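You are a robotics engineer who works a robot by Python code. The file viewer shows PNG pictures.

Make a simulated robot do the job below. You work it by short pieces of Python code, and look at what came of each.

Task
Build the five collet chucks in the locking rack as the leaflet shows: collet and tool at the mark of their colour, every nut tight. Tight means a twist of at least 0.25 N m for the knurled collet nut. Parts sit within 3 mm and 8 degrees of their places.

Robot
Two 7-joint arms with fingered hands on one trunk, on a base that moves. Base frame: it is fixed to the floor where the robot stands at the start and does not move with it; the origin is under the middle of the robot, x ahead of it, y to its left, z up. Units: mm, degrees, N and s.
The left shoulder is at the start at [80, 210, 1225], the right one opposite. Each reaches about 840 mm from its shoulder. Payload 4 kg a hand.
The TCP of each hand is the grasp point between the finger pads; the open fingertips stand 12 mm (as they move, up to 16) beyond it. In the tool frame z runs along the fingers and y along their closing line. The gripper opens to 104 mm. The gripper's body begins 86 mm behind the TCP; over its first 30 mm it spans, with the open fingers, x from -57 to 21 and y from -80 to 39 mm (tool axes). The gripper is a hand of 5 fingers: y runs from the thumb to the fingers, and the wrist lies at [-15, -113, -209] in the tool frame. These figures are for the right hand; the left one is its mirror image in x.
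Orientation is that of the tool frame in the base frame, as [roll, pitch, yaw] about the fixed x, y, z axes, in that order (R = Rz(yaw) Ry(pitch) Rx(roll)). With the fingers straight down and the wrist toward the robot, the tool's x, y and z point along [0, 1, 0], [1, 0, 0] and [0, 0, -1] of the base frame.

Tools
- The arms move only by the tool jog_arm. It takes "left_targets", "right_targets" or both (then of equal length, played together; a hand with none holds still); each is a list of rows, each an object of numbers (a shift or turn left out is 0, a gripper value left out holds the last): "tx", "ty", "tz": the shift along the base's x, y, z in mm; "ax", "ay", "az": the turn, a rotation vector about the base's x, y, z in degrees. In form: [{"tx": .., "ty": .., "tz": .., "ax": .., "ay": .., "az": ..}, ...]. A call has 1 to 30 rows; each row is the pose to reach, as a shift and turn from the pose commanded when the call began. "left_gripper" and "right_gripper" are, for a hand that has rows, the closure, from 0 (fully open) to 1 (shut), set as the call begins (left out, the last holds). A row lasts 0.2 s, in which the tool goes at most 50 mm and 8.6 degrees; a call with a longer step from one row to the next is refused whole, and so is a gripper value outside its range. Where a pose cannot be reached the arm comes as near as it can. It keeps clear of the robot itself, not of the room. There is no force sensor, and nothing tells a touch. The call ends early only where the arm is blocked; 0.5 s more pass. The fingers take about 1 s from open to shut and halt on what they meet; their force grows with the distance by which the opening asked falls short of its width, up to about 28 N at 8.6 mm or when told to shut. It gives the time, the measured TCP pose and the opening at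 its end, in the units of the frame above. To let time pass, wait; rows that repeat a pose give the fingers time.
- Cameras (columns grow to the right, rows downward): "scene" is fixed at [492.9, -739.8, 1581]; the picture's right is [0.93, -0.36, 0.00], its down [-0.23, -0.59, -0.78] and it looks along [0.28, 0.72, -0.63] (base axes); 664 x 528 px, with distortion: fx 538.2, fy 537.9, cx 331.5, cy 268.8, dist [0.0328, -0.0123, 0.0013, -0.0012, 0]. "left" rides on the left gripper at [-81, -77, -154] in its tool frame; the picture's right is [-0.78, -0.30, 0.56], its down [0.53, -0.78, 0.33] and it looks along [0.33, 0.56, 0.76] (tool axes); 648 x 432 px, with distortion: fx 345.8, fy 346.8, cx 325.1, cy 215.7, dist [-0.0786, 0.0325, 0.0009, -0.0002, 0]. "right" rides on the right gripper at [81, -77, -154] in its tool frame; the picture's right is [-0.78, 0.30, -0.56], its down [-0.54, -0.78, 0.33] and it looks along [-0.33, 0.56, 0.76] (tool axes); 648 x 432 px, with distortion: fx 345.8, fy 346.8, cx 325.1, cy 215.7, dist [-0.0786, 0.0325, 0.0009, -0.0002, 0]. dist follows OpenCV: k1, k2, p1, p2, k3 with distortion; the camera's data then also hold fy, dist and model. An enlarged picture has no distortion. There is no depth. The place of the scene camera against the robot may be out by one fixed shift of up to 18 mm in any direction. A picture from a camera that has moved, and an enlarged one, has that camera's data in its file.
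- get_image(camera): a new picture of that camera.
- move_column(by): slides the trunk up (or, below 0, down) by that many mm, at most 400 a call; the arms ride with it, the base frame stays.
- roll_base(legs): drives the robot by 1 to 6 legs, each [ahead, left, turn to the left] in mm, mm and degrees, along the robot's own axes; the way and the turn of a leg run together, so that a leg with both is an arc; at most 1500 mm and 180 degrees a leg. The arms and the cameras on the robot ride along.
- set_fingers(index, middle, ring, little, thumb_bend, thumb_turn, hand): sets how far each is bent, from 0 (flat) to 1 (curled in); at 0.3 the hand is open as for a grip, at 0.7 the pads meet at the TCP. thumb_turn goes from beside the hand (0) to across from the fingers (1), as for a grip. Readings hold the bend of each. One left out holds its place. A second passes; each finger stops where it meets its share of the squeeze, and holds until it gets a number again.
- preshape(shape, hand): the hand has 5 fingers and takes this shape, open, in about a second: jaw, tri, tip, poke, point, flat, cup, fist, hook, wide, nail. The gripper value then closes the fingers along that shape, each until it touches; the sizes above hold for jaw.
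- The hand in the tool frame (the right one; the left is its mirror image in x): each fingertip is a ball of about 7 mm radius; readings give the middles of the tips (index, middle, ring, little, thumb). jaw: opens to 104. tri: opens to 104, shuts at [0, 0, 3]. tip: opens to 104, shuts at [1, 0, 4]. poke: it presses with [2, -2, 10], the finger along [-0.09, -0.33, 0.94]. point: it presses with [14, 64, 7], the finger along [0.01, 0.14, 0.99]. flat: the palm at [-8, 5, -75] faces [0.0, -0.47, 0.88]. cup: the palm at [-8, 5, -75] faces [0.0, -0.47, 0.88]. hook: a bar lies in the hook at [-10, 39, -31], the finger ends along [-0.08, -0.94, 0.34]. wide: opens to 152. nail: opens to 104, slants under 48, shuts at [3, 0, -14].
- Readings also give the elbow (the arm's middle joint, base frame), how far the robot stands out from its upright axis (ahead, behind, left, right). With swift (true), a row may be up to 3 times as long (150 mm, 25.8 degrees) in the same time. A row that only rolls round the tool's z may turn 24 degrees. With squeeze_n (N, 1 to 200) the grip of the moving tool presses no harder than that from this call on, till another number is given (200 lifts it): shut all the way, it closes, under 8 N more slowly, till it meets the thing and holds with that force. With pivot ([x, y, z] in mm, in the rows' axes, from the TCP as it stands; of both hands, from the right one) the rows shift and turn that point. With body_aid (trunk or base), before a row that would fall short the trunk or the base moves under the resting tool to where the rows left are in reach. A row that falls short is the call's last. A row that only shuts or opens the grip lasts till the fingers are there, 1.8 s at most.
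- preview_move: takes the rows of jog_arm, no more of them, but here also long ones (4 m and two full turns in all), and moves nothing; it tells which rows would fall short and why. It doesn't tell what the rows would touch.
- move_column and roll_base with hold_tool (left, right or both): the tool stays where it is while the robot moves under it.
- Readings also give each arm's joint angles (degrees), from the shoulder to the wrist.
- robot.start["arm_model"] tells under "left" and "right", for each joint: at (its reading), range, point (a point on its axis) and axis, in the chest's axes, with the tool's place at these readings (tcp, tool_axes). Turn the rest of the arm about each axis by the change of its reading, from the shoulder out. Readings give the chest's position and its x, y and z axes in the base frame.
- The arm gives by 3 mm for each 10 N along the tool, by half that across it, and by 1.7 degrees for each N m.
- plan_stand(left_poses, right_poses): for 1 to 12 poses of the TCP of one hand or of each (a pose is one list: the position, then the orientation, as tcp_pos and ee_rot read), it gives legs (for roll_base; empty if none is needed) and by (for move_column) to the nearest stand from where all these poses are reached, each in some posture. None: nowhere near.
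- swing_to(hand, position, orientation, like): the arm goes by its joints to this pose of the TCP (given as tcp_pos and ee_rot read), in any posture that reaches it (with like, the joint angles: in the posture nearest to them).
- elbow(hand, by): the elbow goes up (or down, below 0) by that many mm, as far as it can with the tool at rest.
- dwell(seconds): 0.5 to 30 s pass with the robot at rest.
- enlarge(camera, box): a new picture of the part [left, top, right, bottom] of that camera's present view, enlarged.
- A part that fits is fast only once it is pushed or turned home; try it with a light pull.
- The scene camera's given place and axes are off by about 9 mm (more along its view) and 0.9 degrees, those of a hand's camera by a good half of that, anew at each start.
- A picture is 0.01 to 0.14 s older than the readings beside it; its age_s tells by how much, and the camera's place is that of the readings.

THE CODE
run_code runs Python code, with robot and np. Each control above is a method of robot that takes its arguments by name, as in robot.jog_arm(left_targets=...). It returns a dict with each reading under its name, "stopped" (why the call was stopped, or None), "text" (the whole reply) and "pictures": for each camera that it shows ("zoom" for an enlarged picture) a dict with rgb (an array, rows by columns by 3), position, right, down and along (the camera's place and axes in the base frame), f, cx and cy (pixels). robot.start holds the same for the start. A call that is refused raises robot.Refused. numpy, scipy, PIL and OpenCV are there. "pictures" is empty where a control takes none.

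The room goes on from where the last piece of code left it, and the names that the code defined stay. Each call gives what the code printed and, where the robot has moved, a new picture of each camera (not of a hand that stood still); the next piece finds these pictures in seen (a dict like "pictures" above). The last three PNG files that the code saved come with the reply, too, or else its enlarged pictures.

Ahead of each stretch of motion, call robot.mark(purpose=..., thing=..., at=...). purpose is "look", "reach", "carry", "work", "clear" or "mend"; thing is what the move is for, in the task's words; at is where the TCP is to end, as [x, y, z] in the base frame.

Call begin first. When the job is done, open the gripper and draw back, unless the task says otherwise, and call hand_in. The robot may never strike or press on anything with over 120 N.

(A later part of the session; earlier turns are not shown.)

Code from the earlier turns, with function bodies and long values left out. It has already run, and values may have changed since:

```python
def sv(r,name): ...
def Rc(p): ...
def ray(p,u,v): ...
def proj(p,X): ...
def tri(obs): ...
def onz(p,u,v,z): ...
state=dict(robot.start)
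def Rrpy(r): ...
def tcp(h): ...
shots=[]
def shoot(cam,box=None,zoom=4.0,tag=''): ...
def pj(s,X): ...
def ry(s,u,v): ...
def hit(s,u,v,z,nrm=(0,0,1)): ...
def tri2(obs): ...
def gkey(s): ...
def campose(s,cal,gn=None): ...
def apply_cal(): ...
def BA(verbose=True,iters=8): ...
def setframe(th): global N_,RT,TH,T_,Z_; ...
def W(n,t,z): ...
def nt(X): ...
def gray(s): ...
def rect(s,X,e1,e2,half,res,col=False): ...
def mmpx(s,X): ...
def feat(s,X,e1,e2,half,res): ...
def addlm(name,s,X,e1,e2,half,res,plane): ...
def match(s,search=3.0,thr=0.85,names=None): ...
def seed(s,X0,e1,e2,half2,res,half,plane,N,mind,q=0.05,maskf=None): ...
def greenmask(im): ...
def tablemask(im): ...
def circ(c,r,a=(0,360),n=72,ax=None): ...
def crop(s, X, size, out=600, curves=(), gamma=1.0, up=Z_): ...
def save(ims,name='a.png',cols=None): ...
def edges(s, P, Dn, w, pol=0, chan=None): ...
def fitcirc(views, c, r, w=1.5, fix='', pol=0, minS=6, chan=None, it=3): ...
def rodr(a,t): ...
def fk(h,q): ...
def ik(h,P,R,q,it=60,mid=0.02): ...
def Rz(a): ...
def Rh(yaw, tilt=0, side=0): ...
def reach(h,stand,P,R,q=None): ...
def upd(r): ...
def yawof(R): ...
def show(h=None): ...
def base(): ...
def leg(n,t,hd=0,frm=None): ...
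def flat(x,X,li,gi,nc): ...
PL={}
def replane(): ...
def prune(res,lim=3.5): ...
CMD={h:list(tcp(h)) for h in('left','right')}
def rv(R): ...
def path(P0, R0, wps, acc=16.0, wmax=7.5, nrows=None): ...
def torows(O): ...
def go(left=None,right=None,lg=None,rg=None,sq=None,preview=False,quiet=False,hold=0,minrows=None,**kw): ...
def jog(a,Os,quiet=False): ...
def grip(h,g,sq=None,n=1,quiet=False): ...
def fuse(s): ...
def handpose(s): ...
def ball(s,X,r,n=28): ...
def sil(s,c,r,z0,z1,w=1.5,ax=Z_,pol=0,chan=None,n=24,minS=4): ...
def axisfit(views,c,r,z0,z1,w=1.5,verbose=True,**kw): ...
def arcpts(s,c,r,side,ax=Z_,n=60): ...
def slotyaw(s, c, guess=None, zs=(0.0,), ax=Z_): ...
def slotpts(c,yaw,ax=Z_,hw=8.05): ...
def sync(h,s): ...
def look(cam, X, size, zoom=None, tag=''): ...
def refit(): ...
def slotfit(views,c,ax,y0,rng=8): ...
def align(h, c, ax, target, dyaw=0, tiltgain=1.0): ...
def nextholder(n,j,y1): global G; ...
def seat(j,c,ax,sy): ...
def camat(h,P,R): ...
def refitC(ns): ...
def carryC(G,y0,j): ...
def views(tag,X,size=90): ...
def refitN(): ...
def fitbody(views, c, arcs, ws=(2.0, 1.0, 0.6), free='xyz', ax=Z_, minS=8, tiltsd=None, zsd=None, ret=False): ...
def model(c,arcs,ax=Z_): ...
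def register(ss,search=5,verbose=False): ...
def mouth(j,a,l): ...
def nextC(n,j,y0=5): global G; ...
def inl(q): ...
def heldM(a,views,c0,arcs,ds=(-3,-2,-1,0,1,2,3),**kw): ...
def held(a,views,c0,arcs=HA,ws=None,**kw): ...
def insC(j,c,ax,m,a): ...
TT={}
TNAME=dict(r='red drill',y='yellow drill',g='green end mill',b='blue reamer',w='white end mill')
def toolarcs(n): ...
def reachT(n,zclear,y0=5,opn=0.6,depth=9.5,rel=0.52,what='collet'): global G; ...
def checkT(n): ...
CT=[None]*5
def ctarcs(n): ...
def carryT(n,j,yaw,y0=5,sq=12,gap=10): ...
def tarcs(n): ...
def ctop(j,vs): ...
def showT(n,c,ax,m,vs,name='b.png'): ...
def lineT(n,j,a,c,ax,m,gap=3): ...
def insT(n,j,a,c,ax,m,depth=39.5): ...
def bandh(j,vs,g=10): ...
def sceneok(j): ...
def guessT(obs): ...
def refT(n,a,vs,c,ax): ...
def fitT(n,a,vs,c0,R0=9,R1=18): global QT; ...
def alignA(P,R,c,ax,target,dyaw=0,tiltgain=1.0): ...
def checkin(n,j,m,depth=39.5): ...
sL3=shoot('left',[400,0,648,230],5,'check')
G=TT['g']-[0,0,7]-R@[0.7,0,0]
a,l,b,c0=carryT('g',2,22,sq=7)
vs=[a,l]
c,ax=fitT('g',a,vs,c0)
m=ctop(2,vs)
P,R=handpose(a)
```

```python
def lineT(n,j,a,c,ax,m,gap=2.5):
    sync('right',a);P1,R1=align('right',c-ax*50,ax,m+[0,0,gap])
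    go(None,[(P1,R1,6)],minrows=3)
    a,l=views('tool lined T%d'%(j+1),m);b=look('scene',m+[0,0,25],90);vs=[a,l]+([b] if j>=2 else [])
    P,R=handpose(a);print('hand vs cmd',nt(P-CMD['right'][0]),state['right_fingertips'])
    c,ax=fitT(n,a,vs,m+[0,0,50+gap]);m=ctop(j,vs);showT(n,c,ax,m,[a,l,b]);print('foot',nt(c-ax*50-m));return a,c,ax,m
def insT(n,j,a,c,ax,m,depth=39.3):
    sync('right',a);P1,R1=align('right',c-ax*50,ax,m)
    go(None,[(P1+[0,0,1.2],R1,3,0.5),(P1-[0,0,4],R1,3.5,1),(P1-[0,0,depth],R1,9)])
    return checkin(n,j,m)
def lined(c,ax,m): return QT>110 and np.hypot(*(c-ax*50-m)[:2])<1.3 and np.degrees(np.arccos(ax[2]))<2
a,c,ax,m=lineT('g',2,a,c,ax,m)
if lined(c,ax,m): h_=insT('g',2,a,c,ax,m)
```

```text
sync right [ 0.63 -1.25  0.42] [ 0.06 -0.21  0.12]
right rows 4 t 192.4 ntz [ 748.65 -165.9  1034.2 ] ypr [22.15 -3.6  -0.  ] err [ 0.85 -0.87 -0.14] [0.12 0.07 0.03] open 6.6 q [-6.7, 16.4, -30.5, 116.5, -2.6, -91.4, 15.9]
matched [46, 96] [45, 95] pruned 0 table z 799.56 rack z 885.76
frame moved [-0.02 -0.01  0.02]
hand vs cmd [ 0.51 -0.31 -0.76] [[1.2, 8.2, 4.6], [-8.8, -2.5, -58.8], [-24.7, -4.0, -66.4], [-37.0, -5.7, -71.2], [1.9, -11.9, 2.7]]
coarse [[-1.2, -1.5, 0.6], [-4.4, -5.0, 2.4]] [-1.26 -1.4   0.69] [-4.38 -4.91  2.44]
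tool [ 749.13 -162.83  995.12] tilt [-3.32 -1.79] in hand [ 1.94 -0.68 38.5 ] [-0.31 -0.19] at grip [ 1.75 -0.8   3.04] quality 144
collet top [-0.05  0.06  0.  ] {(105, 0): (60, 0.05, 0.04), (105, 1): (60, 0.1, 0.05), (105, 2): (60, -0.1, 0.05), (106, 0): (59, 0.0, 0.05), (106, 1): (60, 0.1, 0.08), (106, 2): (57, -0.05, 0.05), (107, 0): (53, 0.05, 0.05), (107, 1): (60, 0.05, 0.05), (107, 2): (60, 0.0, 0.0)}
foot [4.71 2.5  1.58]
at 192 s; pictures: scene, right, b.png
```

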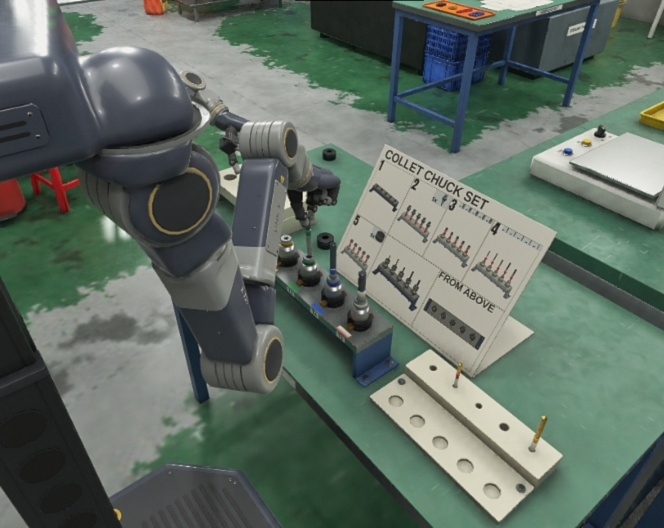

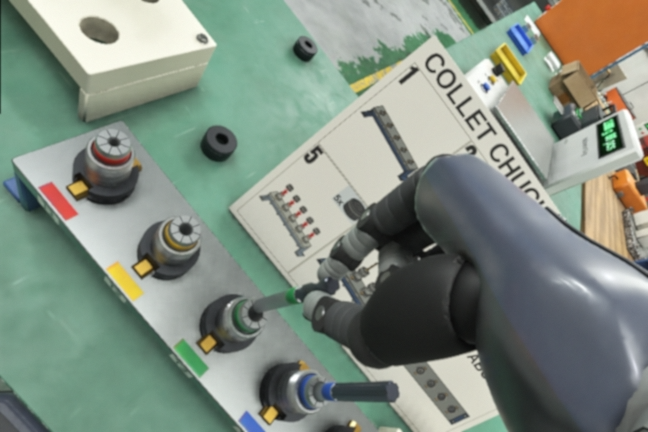

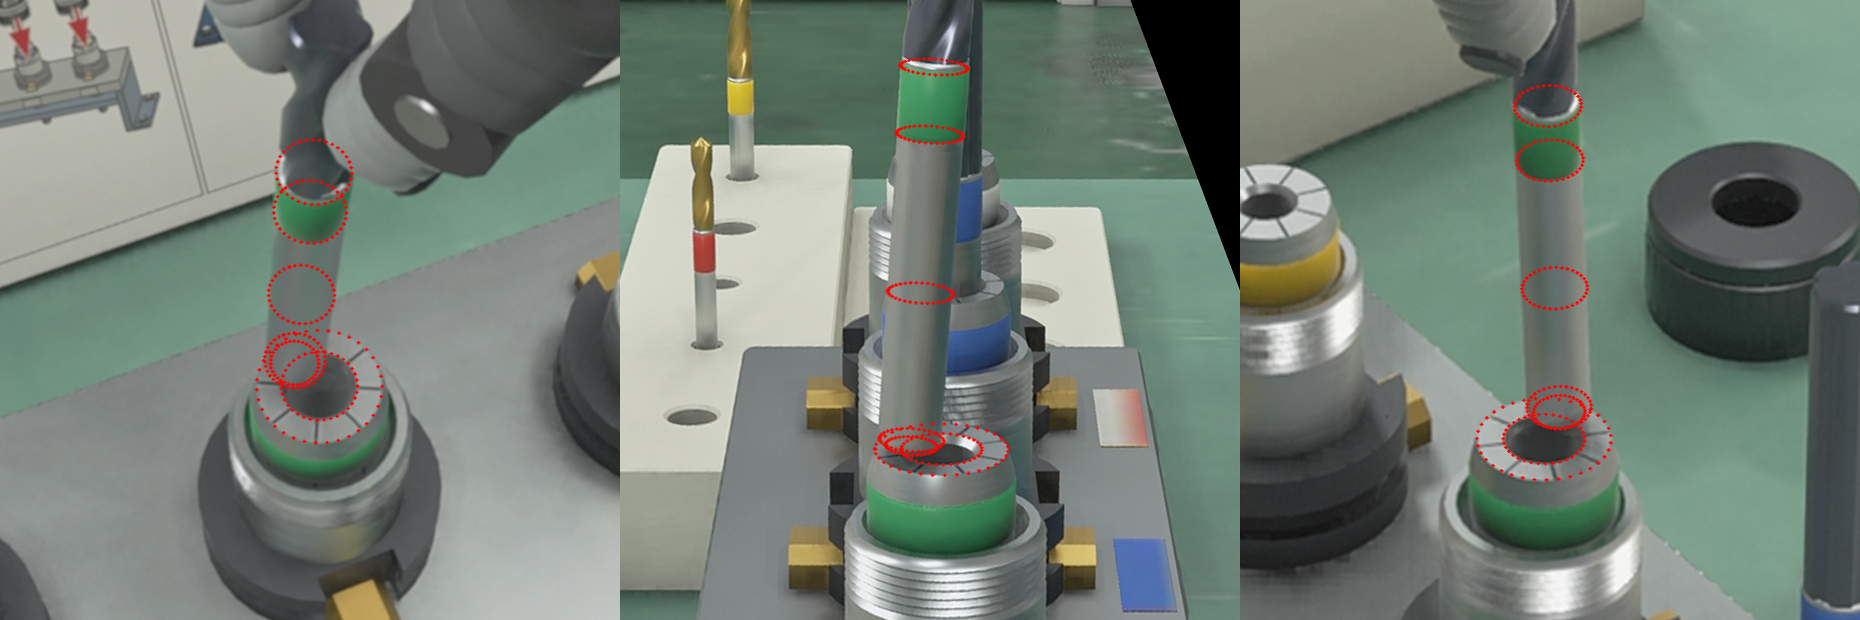

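```python
def meas(n,j,m,gap,tag='tool at'):
    a,l=views('%s T%d'%(tag,j+1),m);b=look('scene',m+[0,0,25],90);vs=[a,l]+([b] if j>=2 else [])
    P,R=handpose(a);print('hand vs cmd',nt(P-CMD['right'][0]),state['right_fingertips'])
    c,ax=fitT(n,a,vs,m+[0,0,50+gap]);showT(n,c,ax,m,[a,l,b]);print('foot',nt(c-ax*50-m));return a,c,ax
def freeze(h='right'): upd(robot.set_fingers(little=1.0,hand=h))
robot.mark(purpose='mend',thing='green end mill',at=CMD['right'][0].tolist())
freeze();a,c,ax=meas('g',2,m,1.6)
```

```text
matched [46, 95] [45, 95] pruned 0 table z 799.57 rack z 885.78
frame moved [-0.01 -0.01  0.01]
hand vs cmd [ 0.47 -0.31 -0.9 ] [[1.2, 8.2, 4.6], [-8.8, -2.5, -58.8], [-24.9, -4.1, -65.0], [-35.7, -7.3, -68.5], [1.9, -11.9, 2.7]]
coarse [[-1.3, -1.6, 1.1], [-4.1, -5.0, 3.0]] [-1.31 -1.71  0.99] [-3.98 -5.08  2.88]
tool [ 749.42 -163.03  994.88] tilt [-3.32 -1.57] in hand [ 1.72 -0.46 38.59] [-0.23 -0.12] at grip [ 1.58 -0.54  3.04] quality 163
foot [5.   2.11 1.34]
at 193 s; pictures: scene, b.png
```

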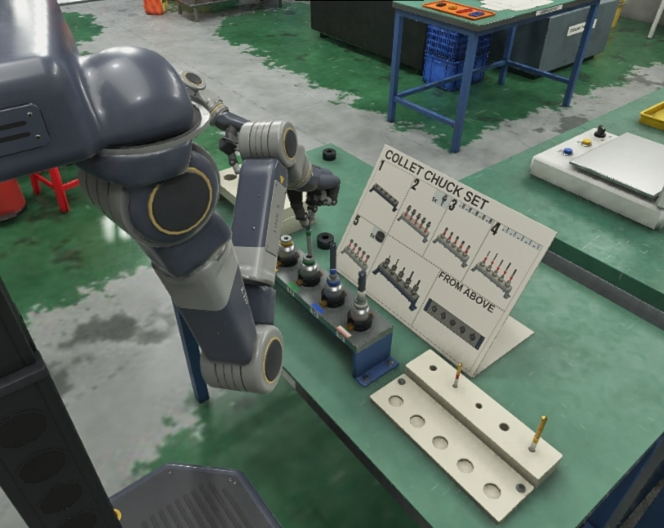

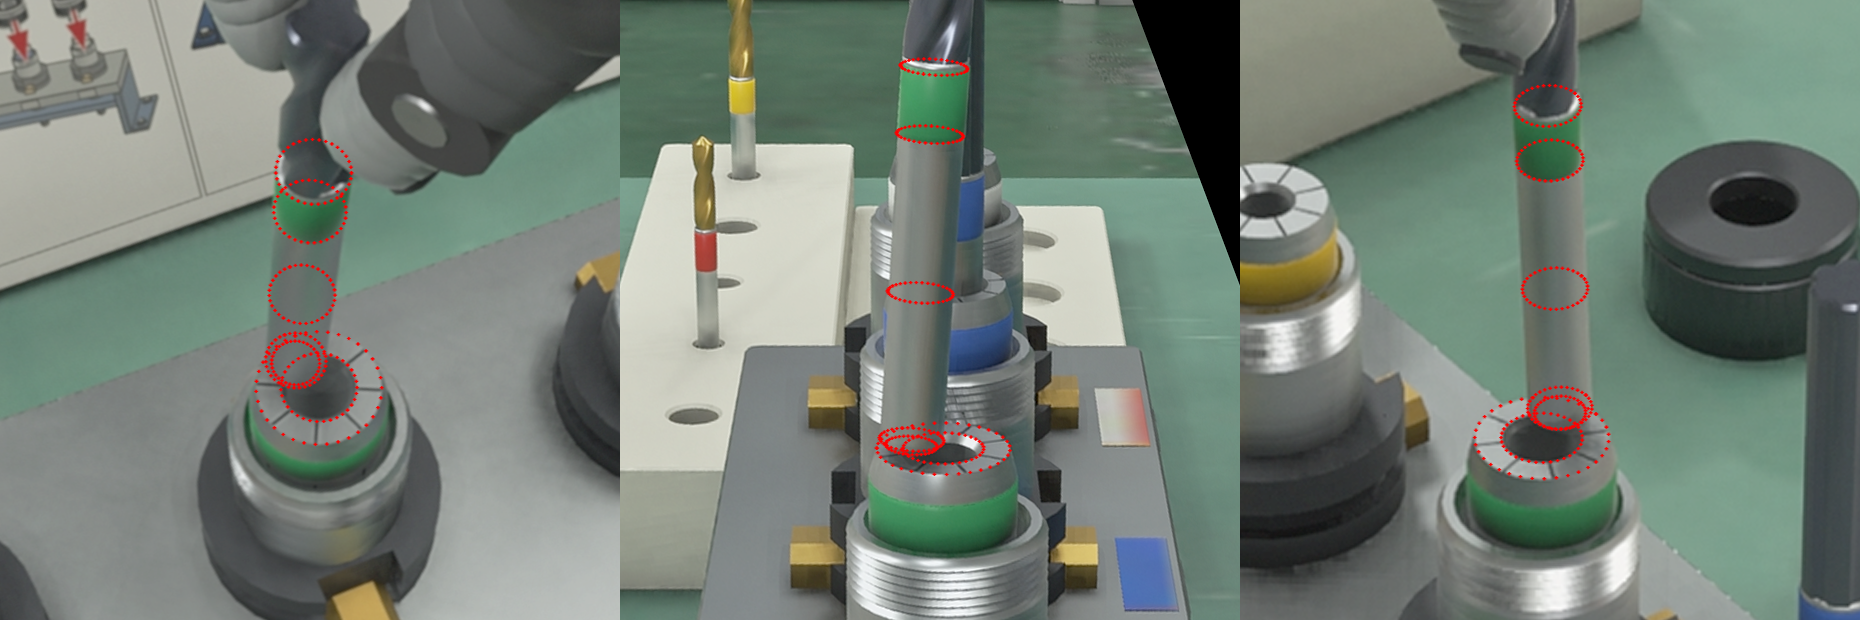

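```python
def dipT(n,j,a,c,ax,m):
    robot.mark(purpose='carry',thing=TNAME[n]+' to T%d'%(j+1),at=(CMD['right'][0]-[0,0,41]).tolist())
    sync('right',a);P1,R1=align('right',c-ax*50,ax,m)
    go(None,[(P1+[0,0,1.8],R1,8,0.4),(P1-[0,0,2.5],R1,3)],wmax=5)
    a,c,ax=meas(n,j,m,-2.5);f=c-ax*50-m
    if QT>100 and np.hypot(*f[:2])<0.9 and f[2]<-1.0:
        sync('right',a);P1,R1=align('right',c-ax*50,ax,m)
        go(None,[(P1-[0,0,max(4,-f[2]+1.5)],R1,5,1),(P1-[0,0,10],R1,6,2),(P1-[0,0,39.3],R1,9)],wmax=5)
        return checkin(n,j,m),a,c,ax
    return None,a,c,ax
h_,a,c,ax=dipT('g',2,a,c,ax,m)
```

```text
sync right [ 0.47 -0.31 -0.9 ] [0.08 0.1  0.03]
right rows 6 t 195.0 ntz [ 748.28 -165.05 1030.2 ] ypr [22.15 -0.1  -0.5 ] err [-0.13 -0.04  0.46] [-0.16 -0.3  -0.  ] open 4.9 q [-7.6, 19.4, -30.2, 114.1, -1.0, -95.1, 16.6]
matched [46, 96] [46, 95] pruned 1 table z 799.59 rack z 885.79
frame moved [ 0.01 -0.01  0.02]
hand vs cmd [-0.17  0.87  0.11] [[1.2, 8.2, 4.6], [-8.8, -2.5, -58.8], [-24.9, -4.1, -65.0], [-35.7, -7.3, -68.5], [1.9, -11.9, 2.7]]
coarse [[-0.3, 0.2, -0.4], [-0.2, -0.3, 0.4]] [-0.32  0.19 -0.42] [-0.1  -0.39  0.37]
tool [ 747.39 -163.15  991.39] tilt [-0.34  0.71] in hand [ 1.54 -0.47 38.45] [0.36 0.04] at grip [ 1.76 -0.44  2.99] quality 157
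foot [ 0.37  0.   -2.24]
sync right [-0.17  0.87  0.11] [-0.1  -0.26  0.03]
right rows 6 t 196.5 ntz [ 748.2  -165.66  992.1 ] ypr [22.15  0.    0.6 ] err [-0.19 -0.41 -0.68] [ 0.21  0.13 -0.03] open 4.9 q [-6.1, 13.2, -30.1, 111.5, -2.2, -86.8, 14.9]
matched [36, 97] [37, 96] pruned 1 table z 799.61 rack z 885.81
frame moved [-0.   -0.01  0.02]
hand vs cmd [-0.44  0.08 -0.28]
band above collet [-0.27 -0.14 10.35] 114
at 197 s; pictures: scene, right, b.png, c.png
```

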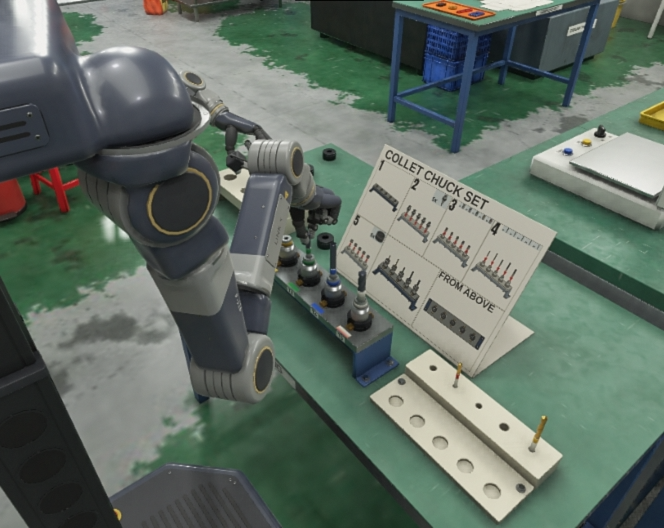

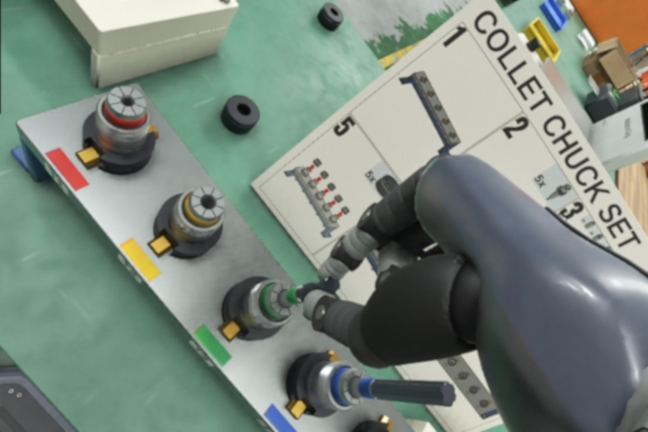

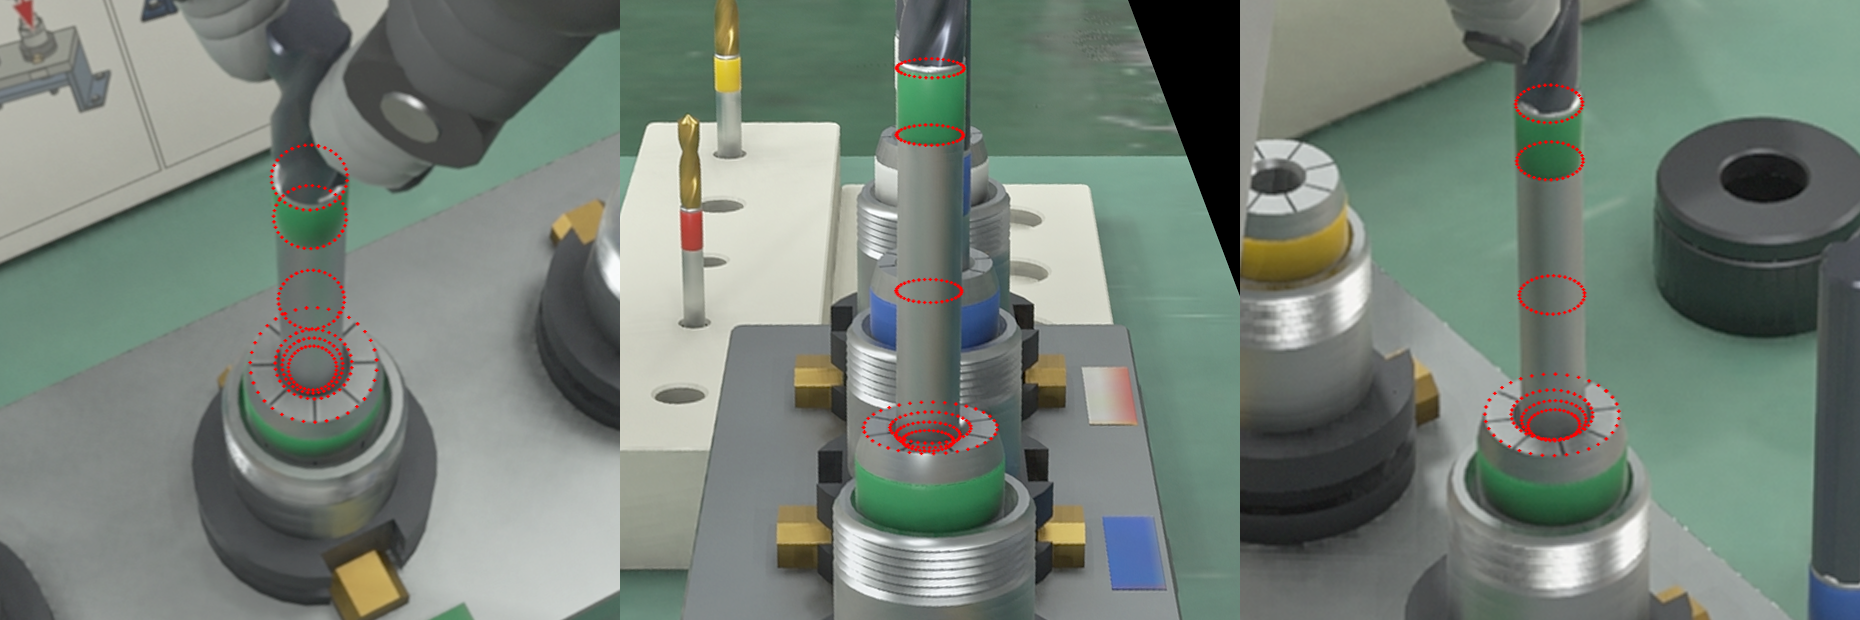

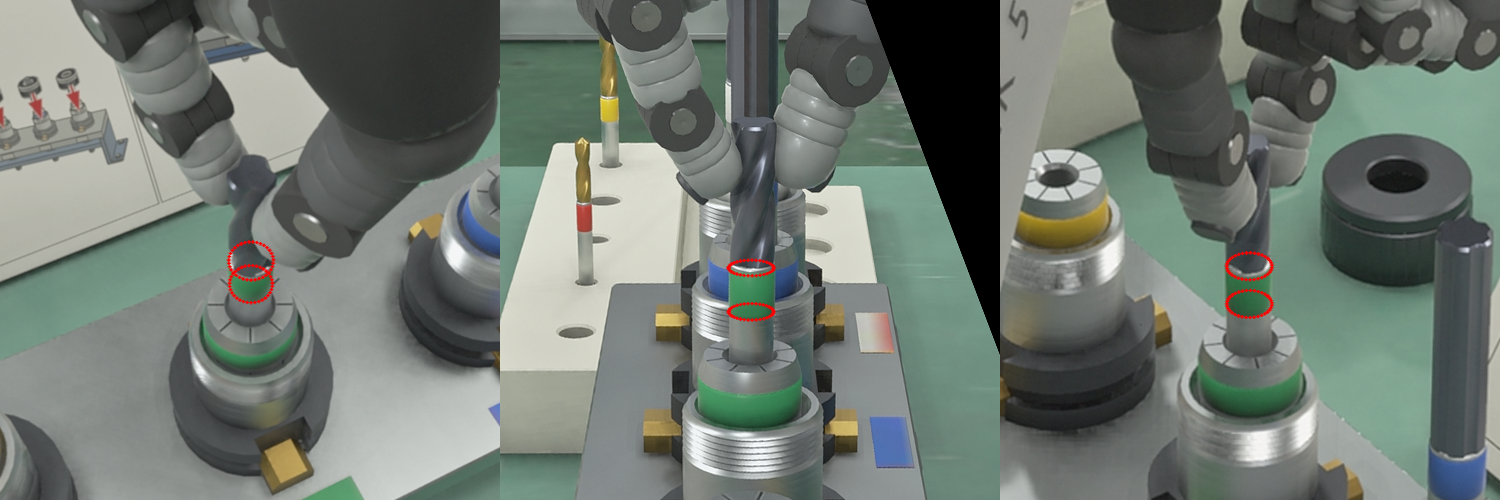

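```python
def reachT2(n,what,zclear=1058,depth=8.5,y0=5):
    global G
    P,R=CMD['right']
    robot.mark(purpose='clear',thing=what,at=(P+[0,0,45]).tolist())
    grip('right',0.7,quiet=True);assert state['right_shape']=='tip'
    G=TT[n]-[0,0,depth]-Rh(y0)@[0.8,0,0]
    robot.mark(purpose='reach',thing=TNAME[n],at=G.tolist())
    go(None,[(np.r_[P[:2],zclear+5],R,30,30),(W(790,-380,zclear),Rh(y0+4),45,60),(np.r_[G[:2],990],Rh(y0),45,35),(G,Rh(y0),20)])
    return checkT(n)
a=reachT2('y','green end mill')
```

```text
right rows 18 t 202.9 ntz [ 811.78 -657.76  908.2 ] ypr [5.25 0.2  0.2 ] err [ 0.05  0.   -0.57] [0.18 0.22 0.25] open 30.9 q [45.0, 29.2, 2.8, 70.7, 28.3, -77.4, -53.7]
matched [38] [38] pruned 0 table z 799.56 rack z 885.77
frame moved [-0.03  0.02 -0.05]
tool axis in hand [0.45 0.37 0.  ] top 8.269547775546243 [[0.7, 23.1, 4.3], [-8.6, -3.8, -47.2], [-0.2, -23.9, 2.4]]
sync right [-0.42  0.38  0.17] [0.24 0.08 0.31]
at 203 s; pictures: scene, right, a.png
```

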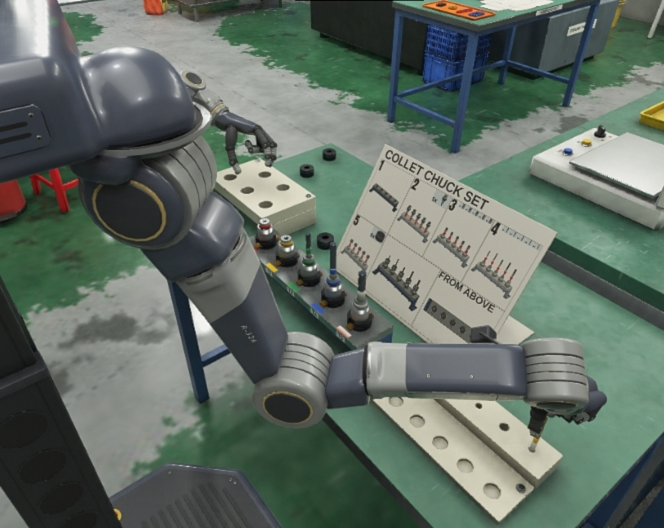

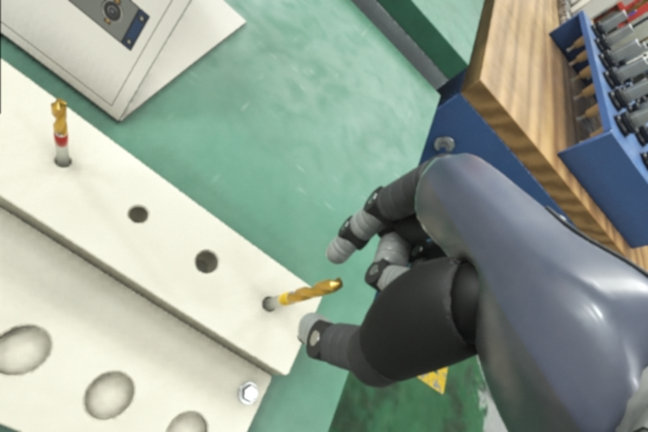

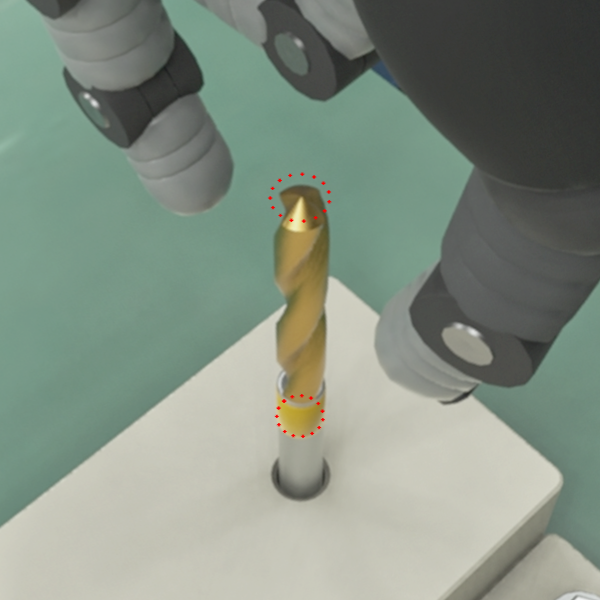

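```python
def carryT2(n,j,yaw,y0=5,sq=7,gap=9):
    P,R=CMD['right'];grip('right',1.0,sq)
    hb=P[2]-(PL['table'][1]+6.4);A=CT[j]+[0,0,hb+gap];zc=max(A[2]+8,1048);g=nt(P);an=nt(A)
    robot.mark(purpose='carry',thing=TNAME[n]+' to T%d'%(j+1),at=(CT[j]+[0,0,hb-39]).tolist())
    go(None,[(P+[0,0,32],R,20,0),(W(g[0],g[1],zc+10),Rh(y0),45,70),(W(805,an[1]-45,zc+10),Rh(yaw*0.8),45,45),(W(an[0],an[1],zc+6),Rh(yaw),30,12),(A,Rh(yaw),18)])
    freeze();a,c,ax=meas(n,j,CT[j],gap);m=ctop(j,[a,shots[a['id']+1]]);return a,c,ax,m
a,c,ax,m=carryT2('y',1,30)
P,R=handpose(a);save([crop(a,P,70,600,[],0.6)],'a.png')
```

```text
right rows 1 t 204.8 ntz [ 811.71 -657.63  908.  ] ypr [5.45 0.1  0.2 ] err [ 0.4  -0.25 -0.93] [-0.05  0.04  0.14] open 5.5 q [45.0, 29.1, 2.8, 70.7, 28.3, -77.4, -53.8]
  tips [[1.3, 8.9, 4.1], [-8.3, -3.4, -51.4], [-24.9, -6.5, -60.1], [-35.9, -7.3, -66.3], [-0.5, -9.6, 3.5]] [0.69, 0.96, 0.98, 0.99, 0.68, 1.0]
right rows 20 t 209.7 ntz [ 747.5   -86.81 1055.3 ] ypr [29.65  0.2  -0.  ] err [-0.1  -1.02 -0.36] [-0.1   0.17 -0.35] open 5.4 q [-18.0, 31.4, -30.5, 105.2, 3.5, -97.2, 21.7]
matched [46, 96] [47, 95] pruned 2 table z 799.66 rack z 885.87
frame moved [ 0.09 -0.    0.1 ]
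hand vs cmd [-0.1  -0.17 -0.39] [[1.3, 8.9, 4.1], [-7.5, -2.0, -58.5], [-24.2, -3.5, -64.6], [-35.9, -6.4, -69.4], [-0.5, -9.6, 3.5]]
coarse [[0.9, 1.2], [1.8, 1.9]] [0.9 1.2] [1.8  1.95]
tool [ 746.52  -86.32 1003.49] tilt [1.14 0.96] in hand [ 0.05 -0.94 51.79] [0.4  1.37] at grip [0.4  0.22 3.02] quality 174
foot [-2.07 -1.37  9.81]
collet top [0.06 0.03 0.  ] {(118, 0): (59, 0.09, 0.04), (118, 1): (60, -0.06, 0.01), (118, 2): (60, -0.06, 0.05), (119, 0): (55, 0.04, 0.05), (119, 1): (60, -0.01, 0.05), (119, 2): (60, 0.04, 0.05)}
at 211 s; pictures: scene, right, b.png, a.png
```

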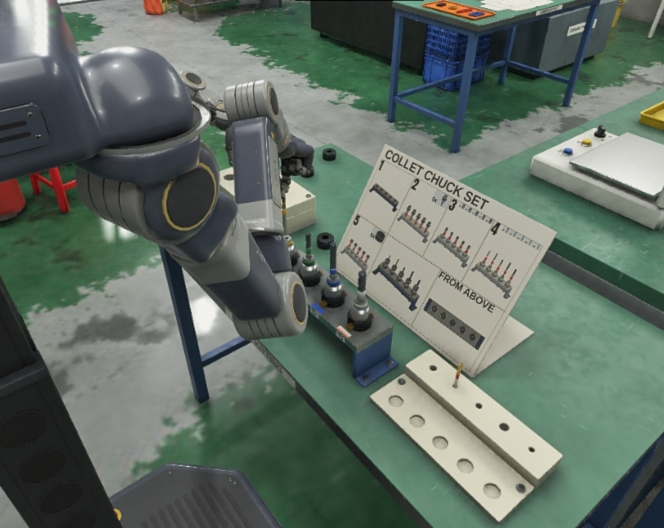

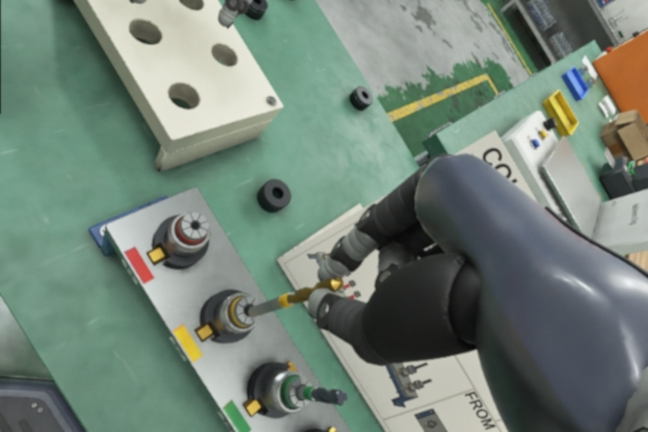

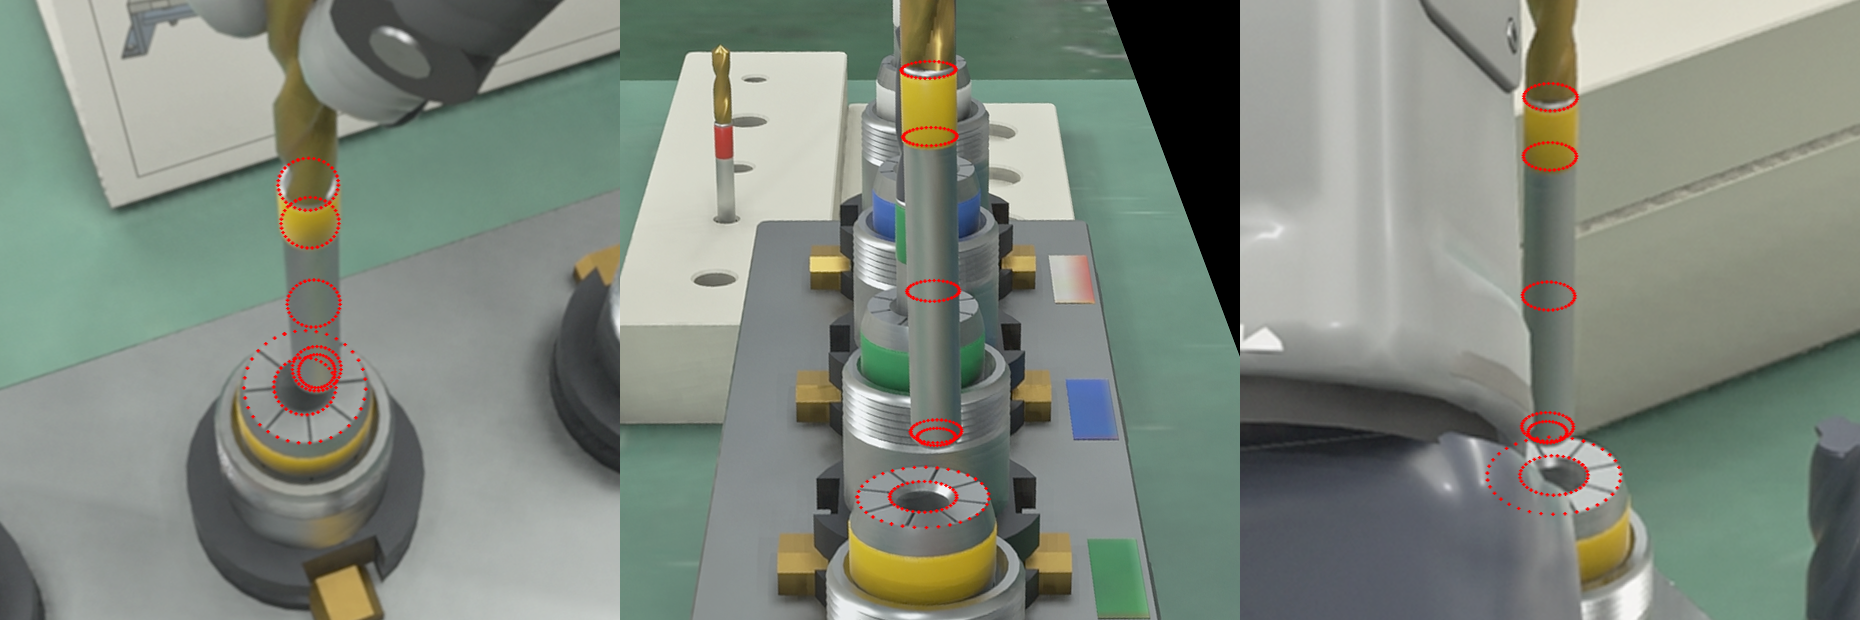

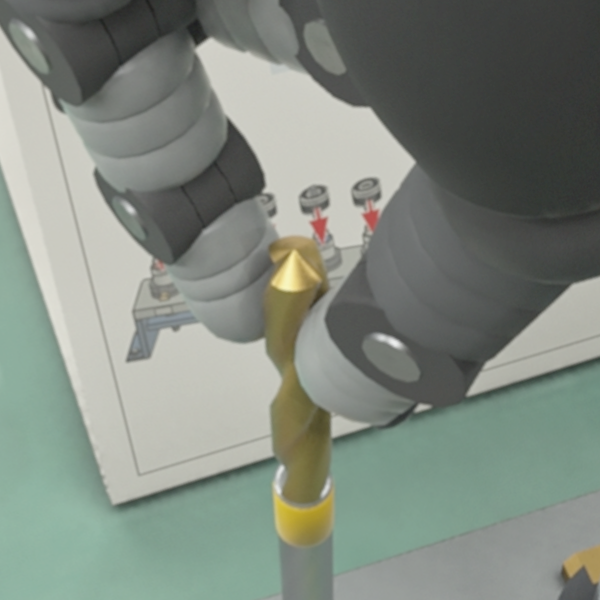

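```python
h_,a,c,ax=dipT('y',1,a,c,ax,m)
if h_ is not None and h_<12: a=reachT2('r','yellow drill',depth=7.5)
```

```text
sync right [-0.1  -0.17 -0.39] [ 0.07  0.15 -0.42]
right rows 4 t 211.7 ntz [ 747.6   -87.15 1043.8 ] ypr [29.45 -1.1   0.1 ] err [-0.07 -0.87  0.71] [-0.4   0.09 -0.14] open 2.8 q [-17.2, 28.6, -31.2, 105.6, 2.0, -93.8, 21.1]
matched [46, 96] [48, 95] pruned 2 table z 799.71 rack z 885.92
frame moved [ 0.01 -0.03  0.06]
hand vs cmd [ 0.54 -0.25  0.59] [[1.3, 8.9, 4.1], [-7.5, -2.0, -58.5], [-24.2, -3.5, -64.6], [-35.9, -6.4, -69.4], [-0.5, -9.6, 3.5]]
coarse [[0.0, -0.3], [0.6, -0.0]] [ 0.  -0.3] [ 0.6 -0. ]
tool [747.95 -86.05 992.08] tilt [0.31 0.07] in hand [ 0.43 -1.02 51.59] [0.03 1.45] at grip [0.46 0.21 3.01] quality 169
foot [-0.04 -0.34 -1.71]
sync right [ 0.54 -0.25  0.59] [-0.35  0.06  0.01]
right rows 5 t 213.1 ntz [ 748.5   -86.59 1006.5 ] ypr [29.54 -1.6   0.3 ] err [ 0.79 -0.28  0.41] [ 0.31  0.   -0.05] open 2.8 q [-15.9, 22.7, -32.2, 103.6, -0.4, -86.1, 20.3]
matched [42, 96] [47, 95] pruned 4 table z 799.73 rack z 885.96
frame moved [-0.   -0.    0.03]
hand vs cmd [ 0.28 -0.5   0.  ]
band above collet [ 0.09 -0.26 10.74] 127
right rows 17 t 218.6 ntz [ 811.76 -503.41  882.9 ] ypr [ 5.15 -0.3   0.1 ] err [-0.11 -1.51 -1.01] [ 0.13 -0.29  0.15] open 30.4 q [30.2, 9.8, -2.7, 90.0, 21.4, -68.5, -35.1]
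matched [18] [17] pruned 0 table z 799.76 rack z 885.99
frame moved [ 0.01 -0.04  0.04]
tool axis in hand [0.74 1.02 0.01] top 8.858049379075396 [[-0.2, 22.8, 4.0], [-9.3, -4.4, -48.7], [-0.3, -24.9, 2.5]]
sync right [-1.03 -0.11 -1.31] [ 0.15 -0.29  0.32]
at 219 s; pictures: scene, right, b.png, c.png, a.png
```

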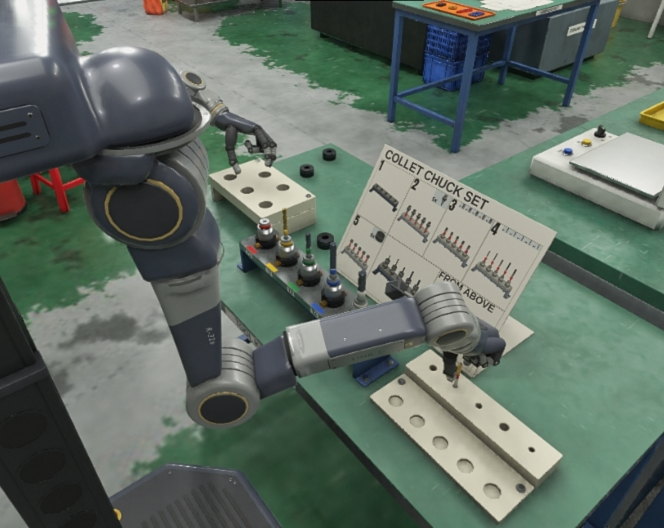

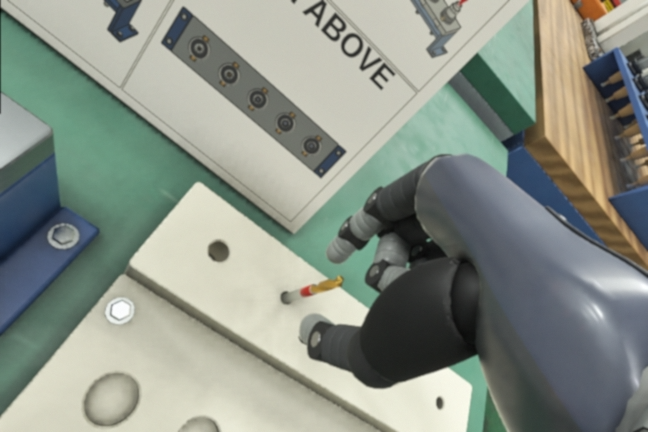

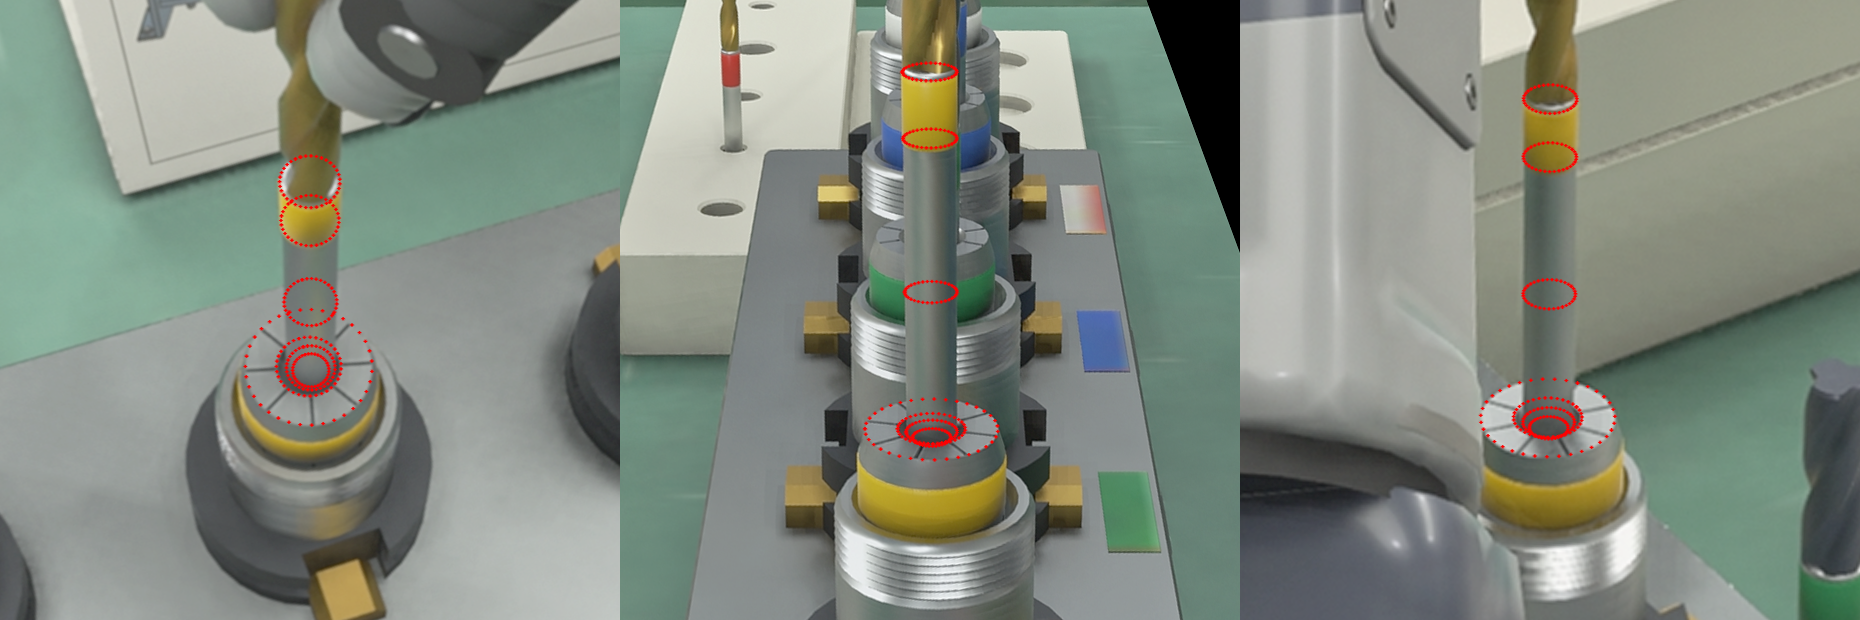

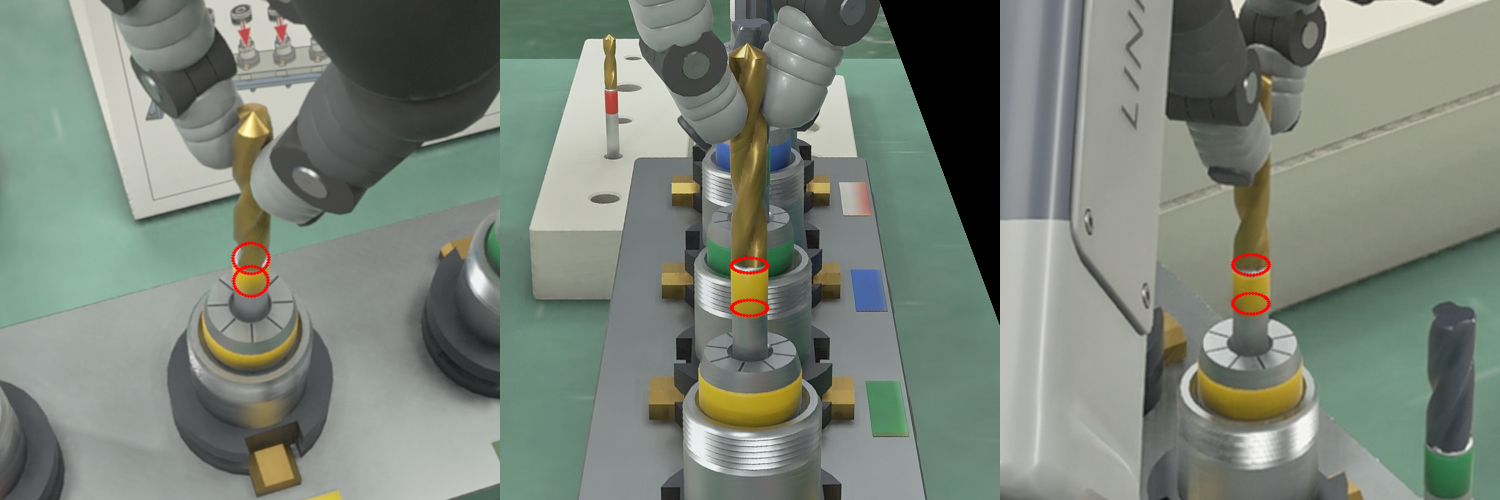

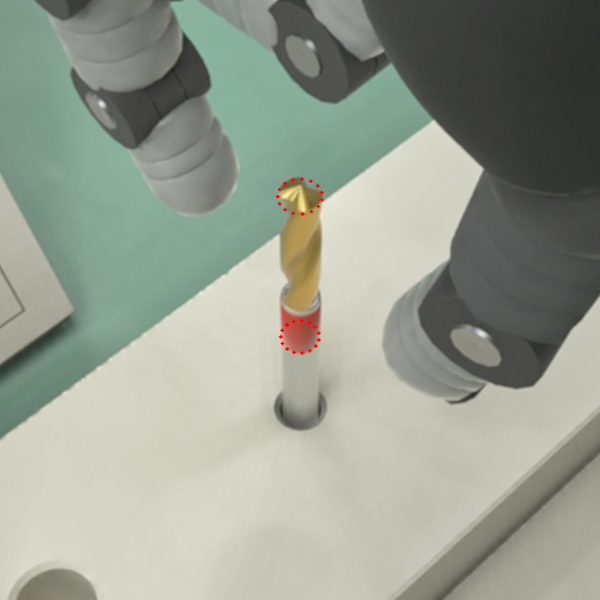

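```python
a,c,ax,m=carryT2('r',0,38,sq=6)
P,R=handpose(a);save([crop(a,P,70,600,[],0.6)],'a.png')
```

```text
right rows 1 t 220.1 ntz [ 812.01 -502.23  884.  ] ypr [ 5.25 -0.4   0.  ] err [ 1.17 -0.22  1.4 ] [-0.11 -0.11 -0.07] open 0.1 q [30.2, 9.9, -2.7, 90.1, 21.4, -68.5, -35.0]
  tips [[2.0, 3.3, 3.4], [-9.6, -4.5, -49.5], [-25.6, -7.3, -56.3], [-36.5, -8.6, -63.6], [-0.6, -11.9, 3.2]] [0.68, 0.94, 0.96, 0.97, 0.67, 1.0]
right rows 19 t 224.3 ntz [ 748.73   -8.12 1029.7 ] ypr [37.65  0.2   0.1 ] err [ 1.81 -0.89  0.31] [-0.04  0.22 -0.35] open 0.1 q [-26.3, 36.4, -31.3, 91.1, 5.9, -87.5, 22.0]
matched [25, 96] [31, 95] pruned 1 table z 799.78 rack z 886.01
frame moved [0.02 0.04 0.02]
hand vs cmd [ 0.64 -0.24  0.36] [[2.0, 3.3, 3.4], [-9.2, -2.3, -58.7], [-25.8, -4.9, -65.1], [-36.0, -5.5, -69.4], [-0.6, -11.9, 3.2]]
coarse [[2.9, 3.0], [4.0, 4.0]] [2.85 3.  ] [4.05 4.05]
tool [ 744.15   -9.44 1003.11] tilt [1.61 1.69] in hand [ 0.48 -3.78 26.65] [0.45 2.05] at grip [ 0.67 -2.94  3.03] quality 183
foot [-4.17 -3.68  9.21]
collet top [0.06 0.05 0.  ] {(128, 0): (60, 0.0, 0.1), (128, 1): (60, -0.0, 0.05), (128, 2): (60, -0.1, 0.05), (129, 0): (60, 0.05, 0.05), (129, 1): (60, 0.05, 0.05), (129, 2): (60, -0.0, 0.05)}
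at 225 s; pictures: scene, right, b.png, a.png
```

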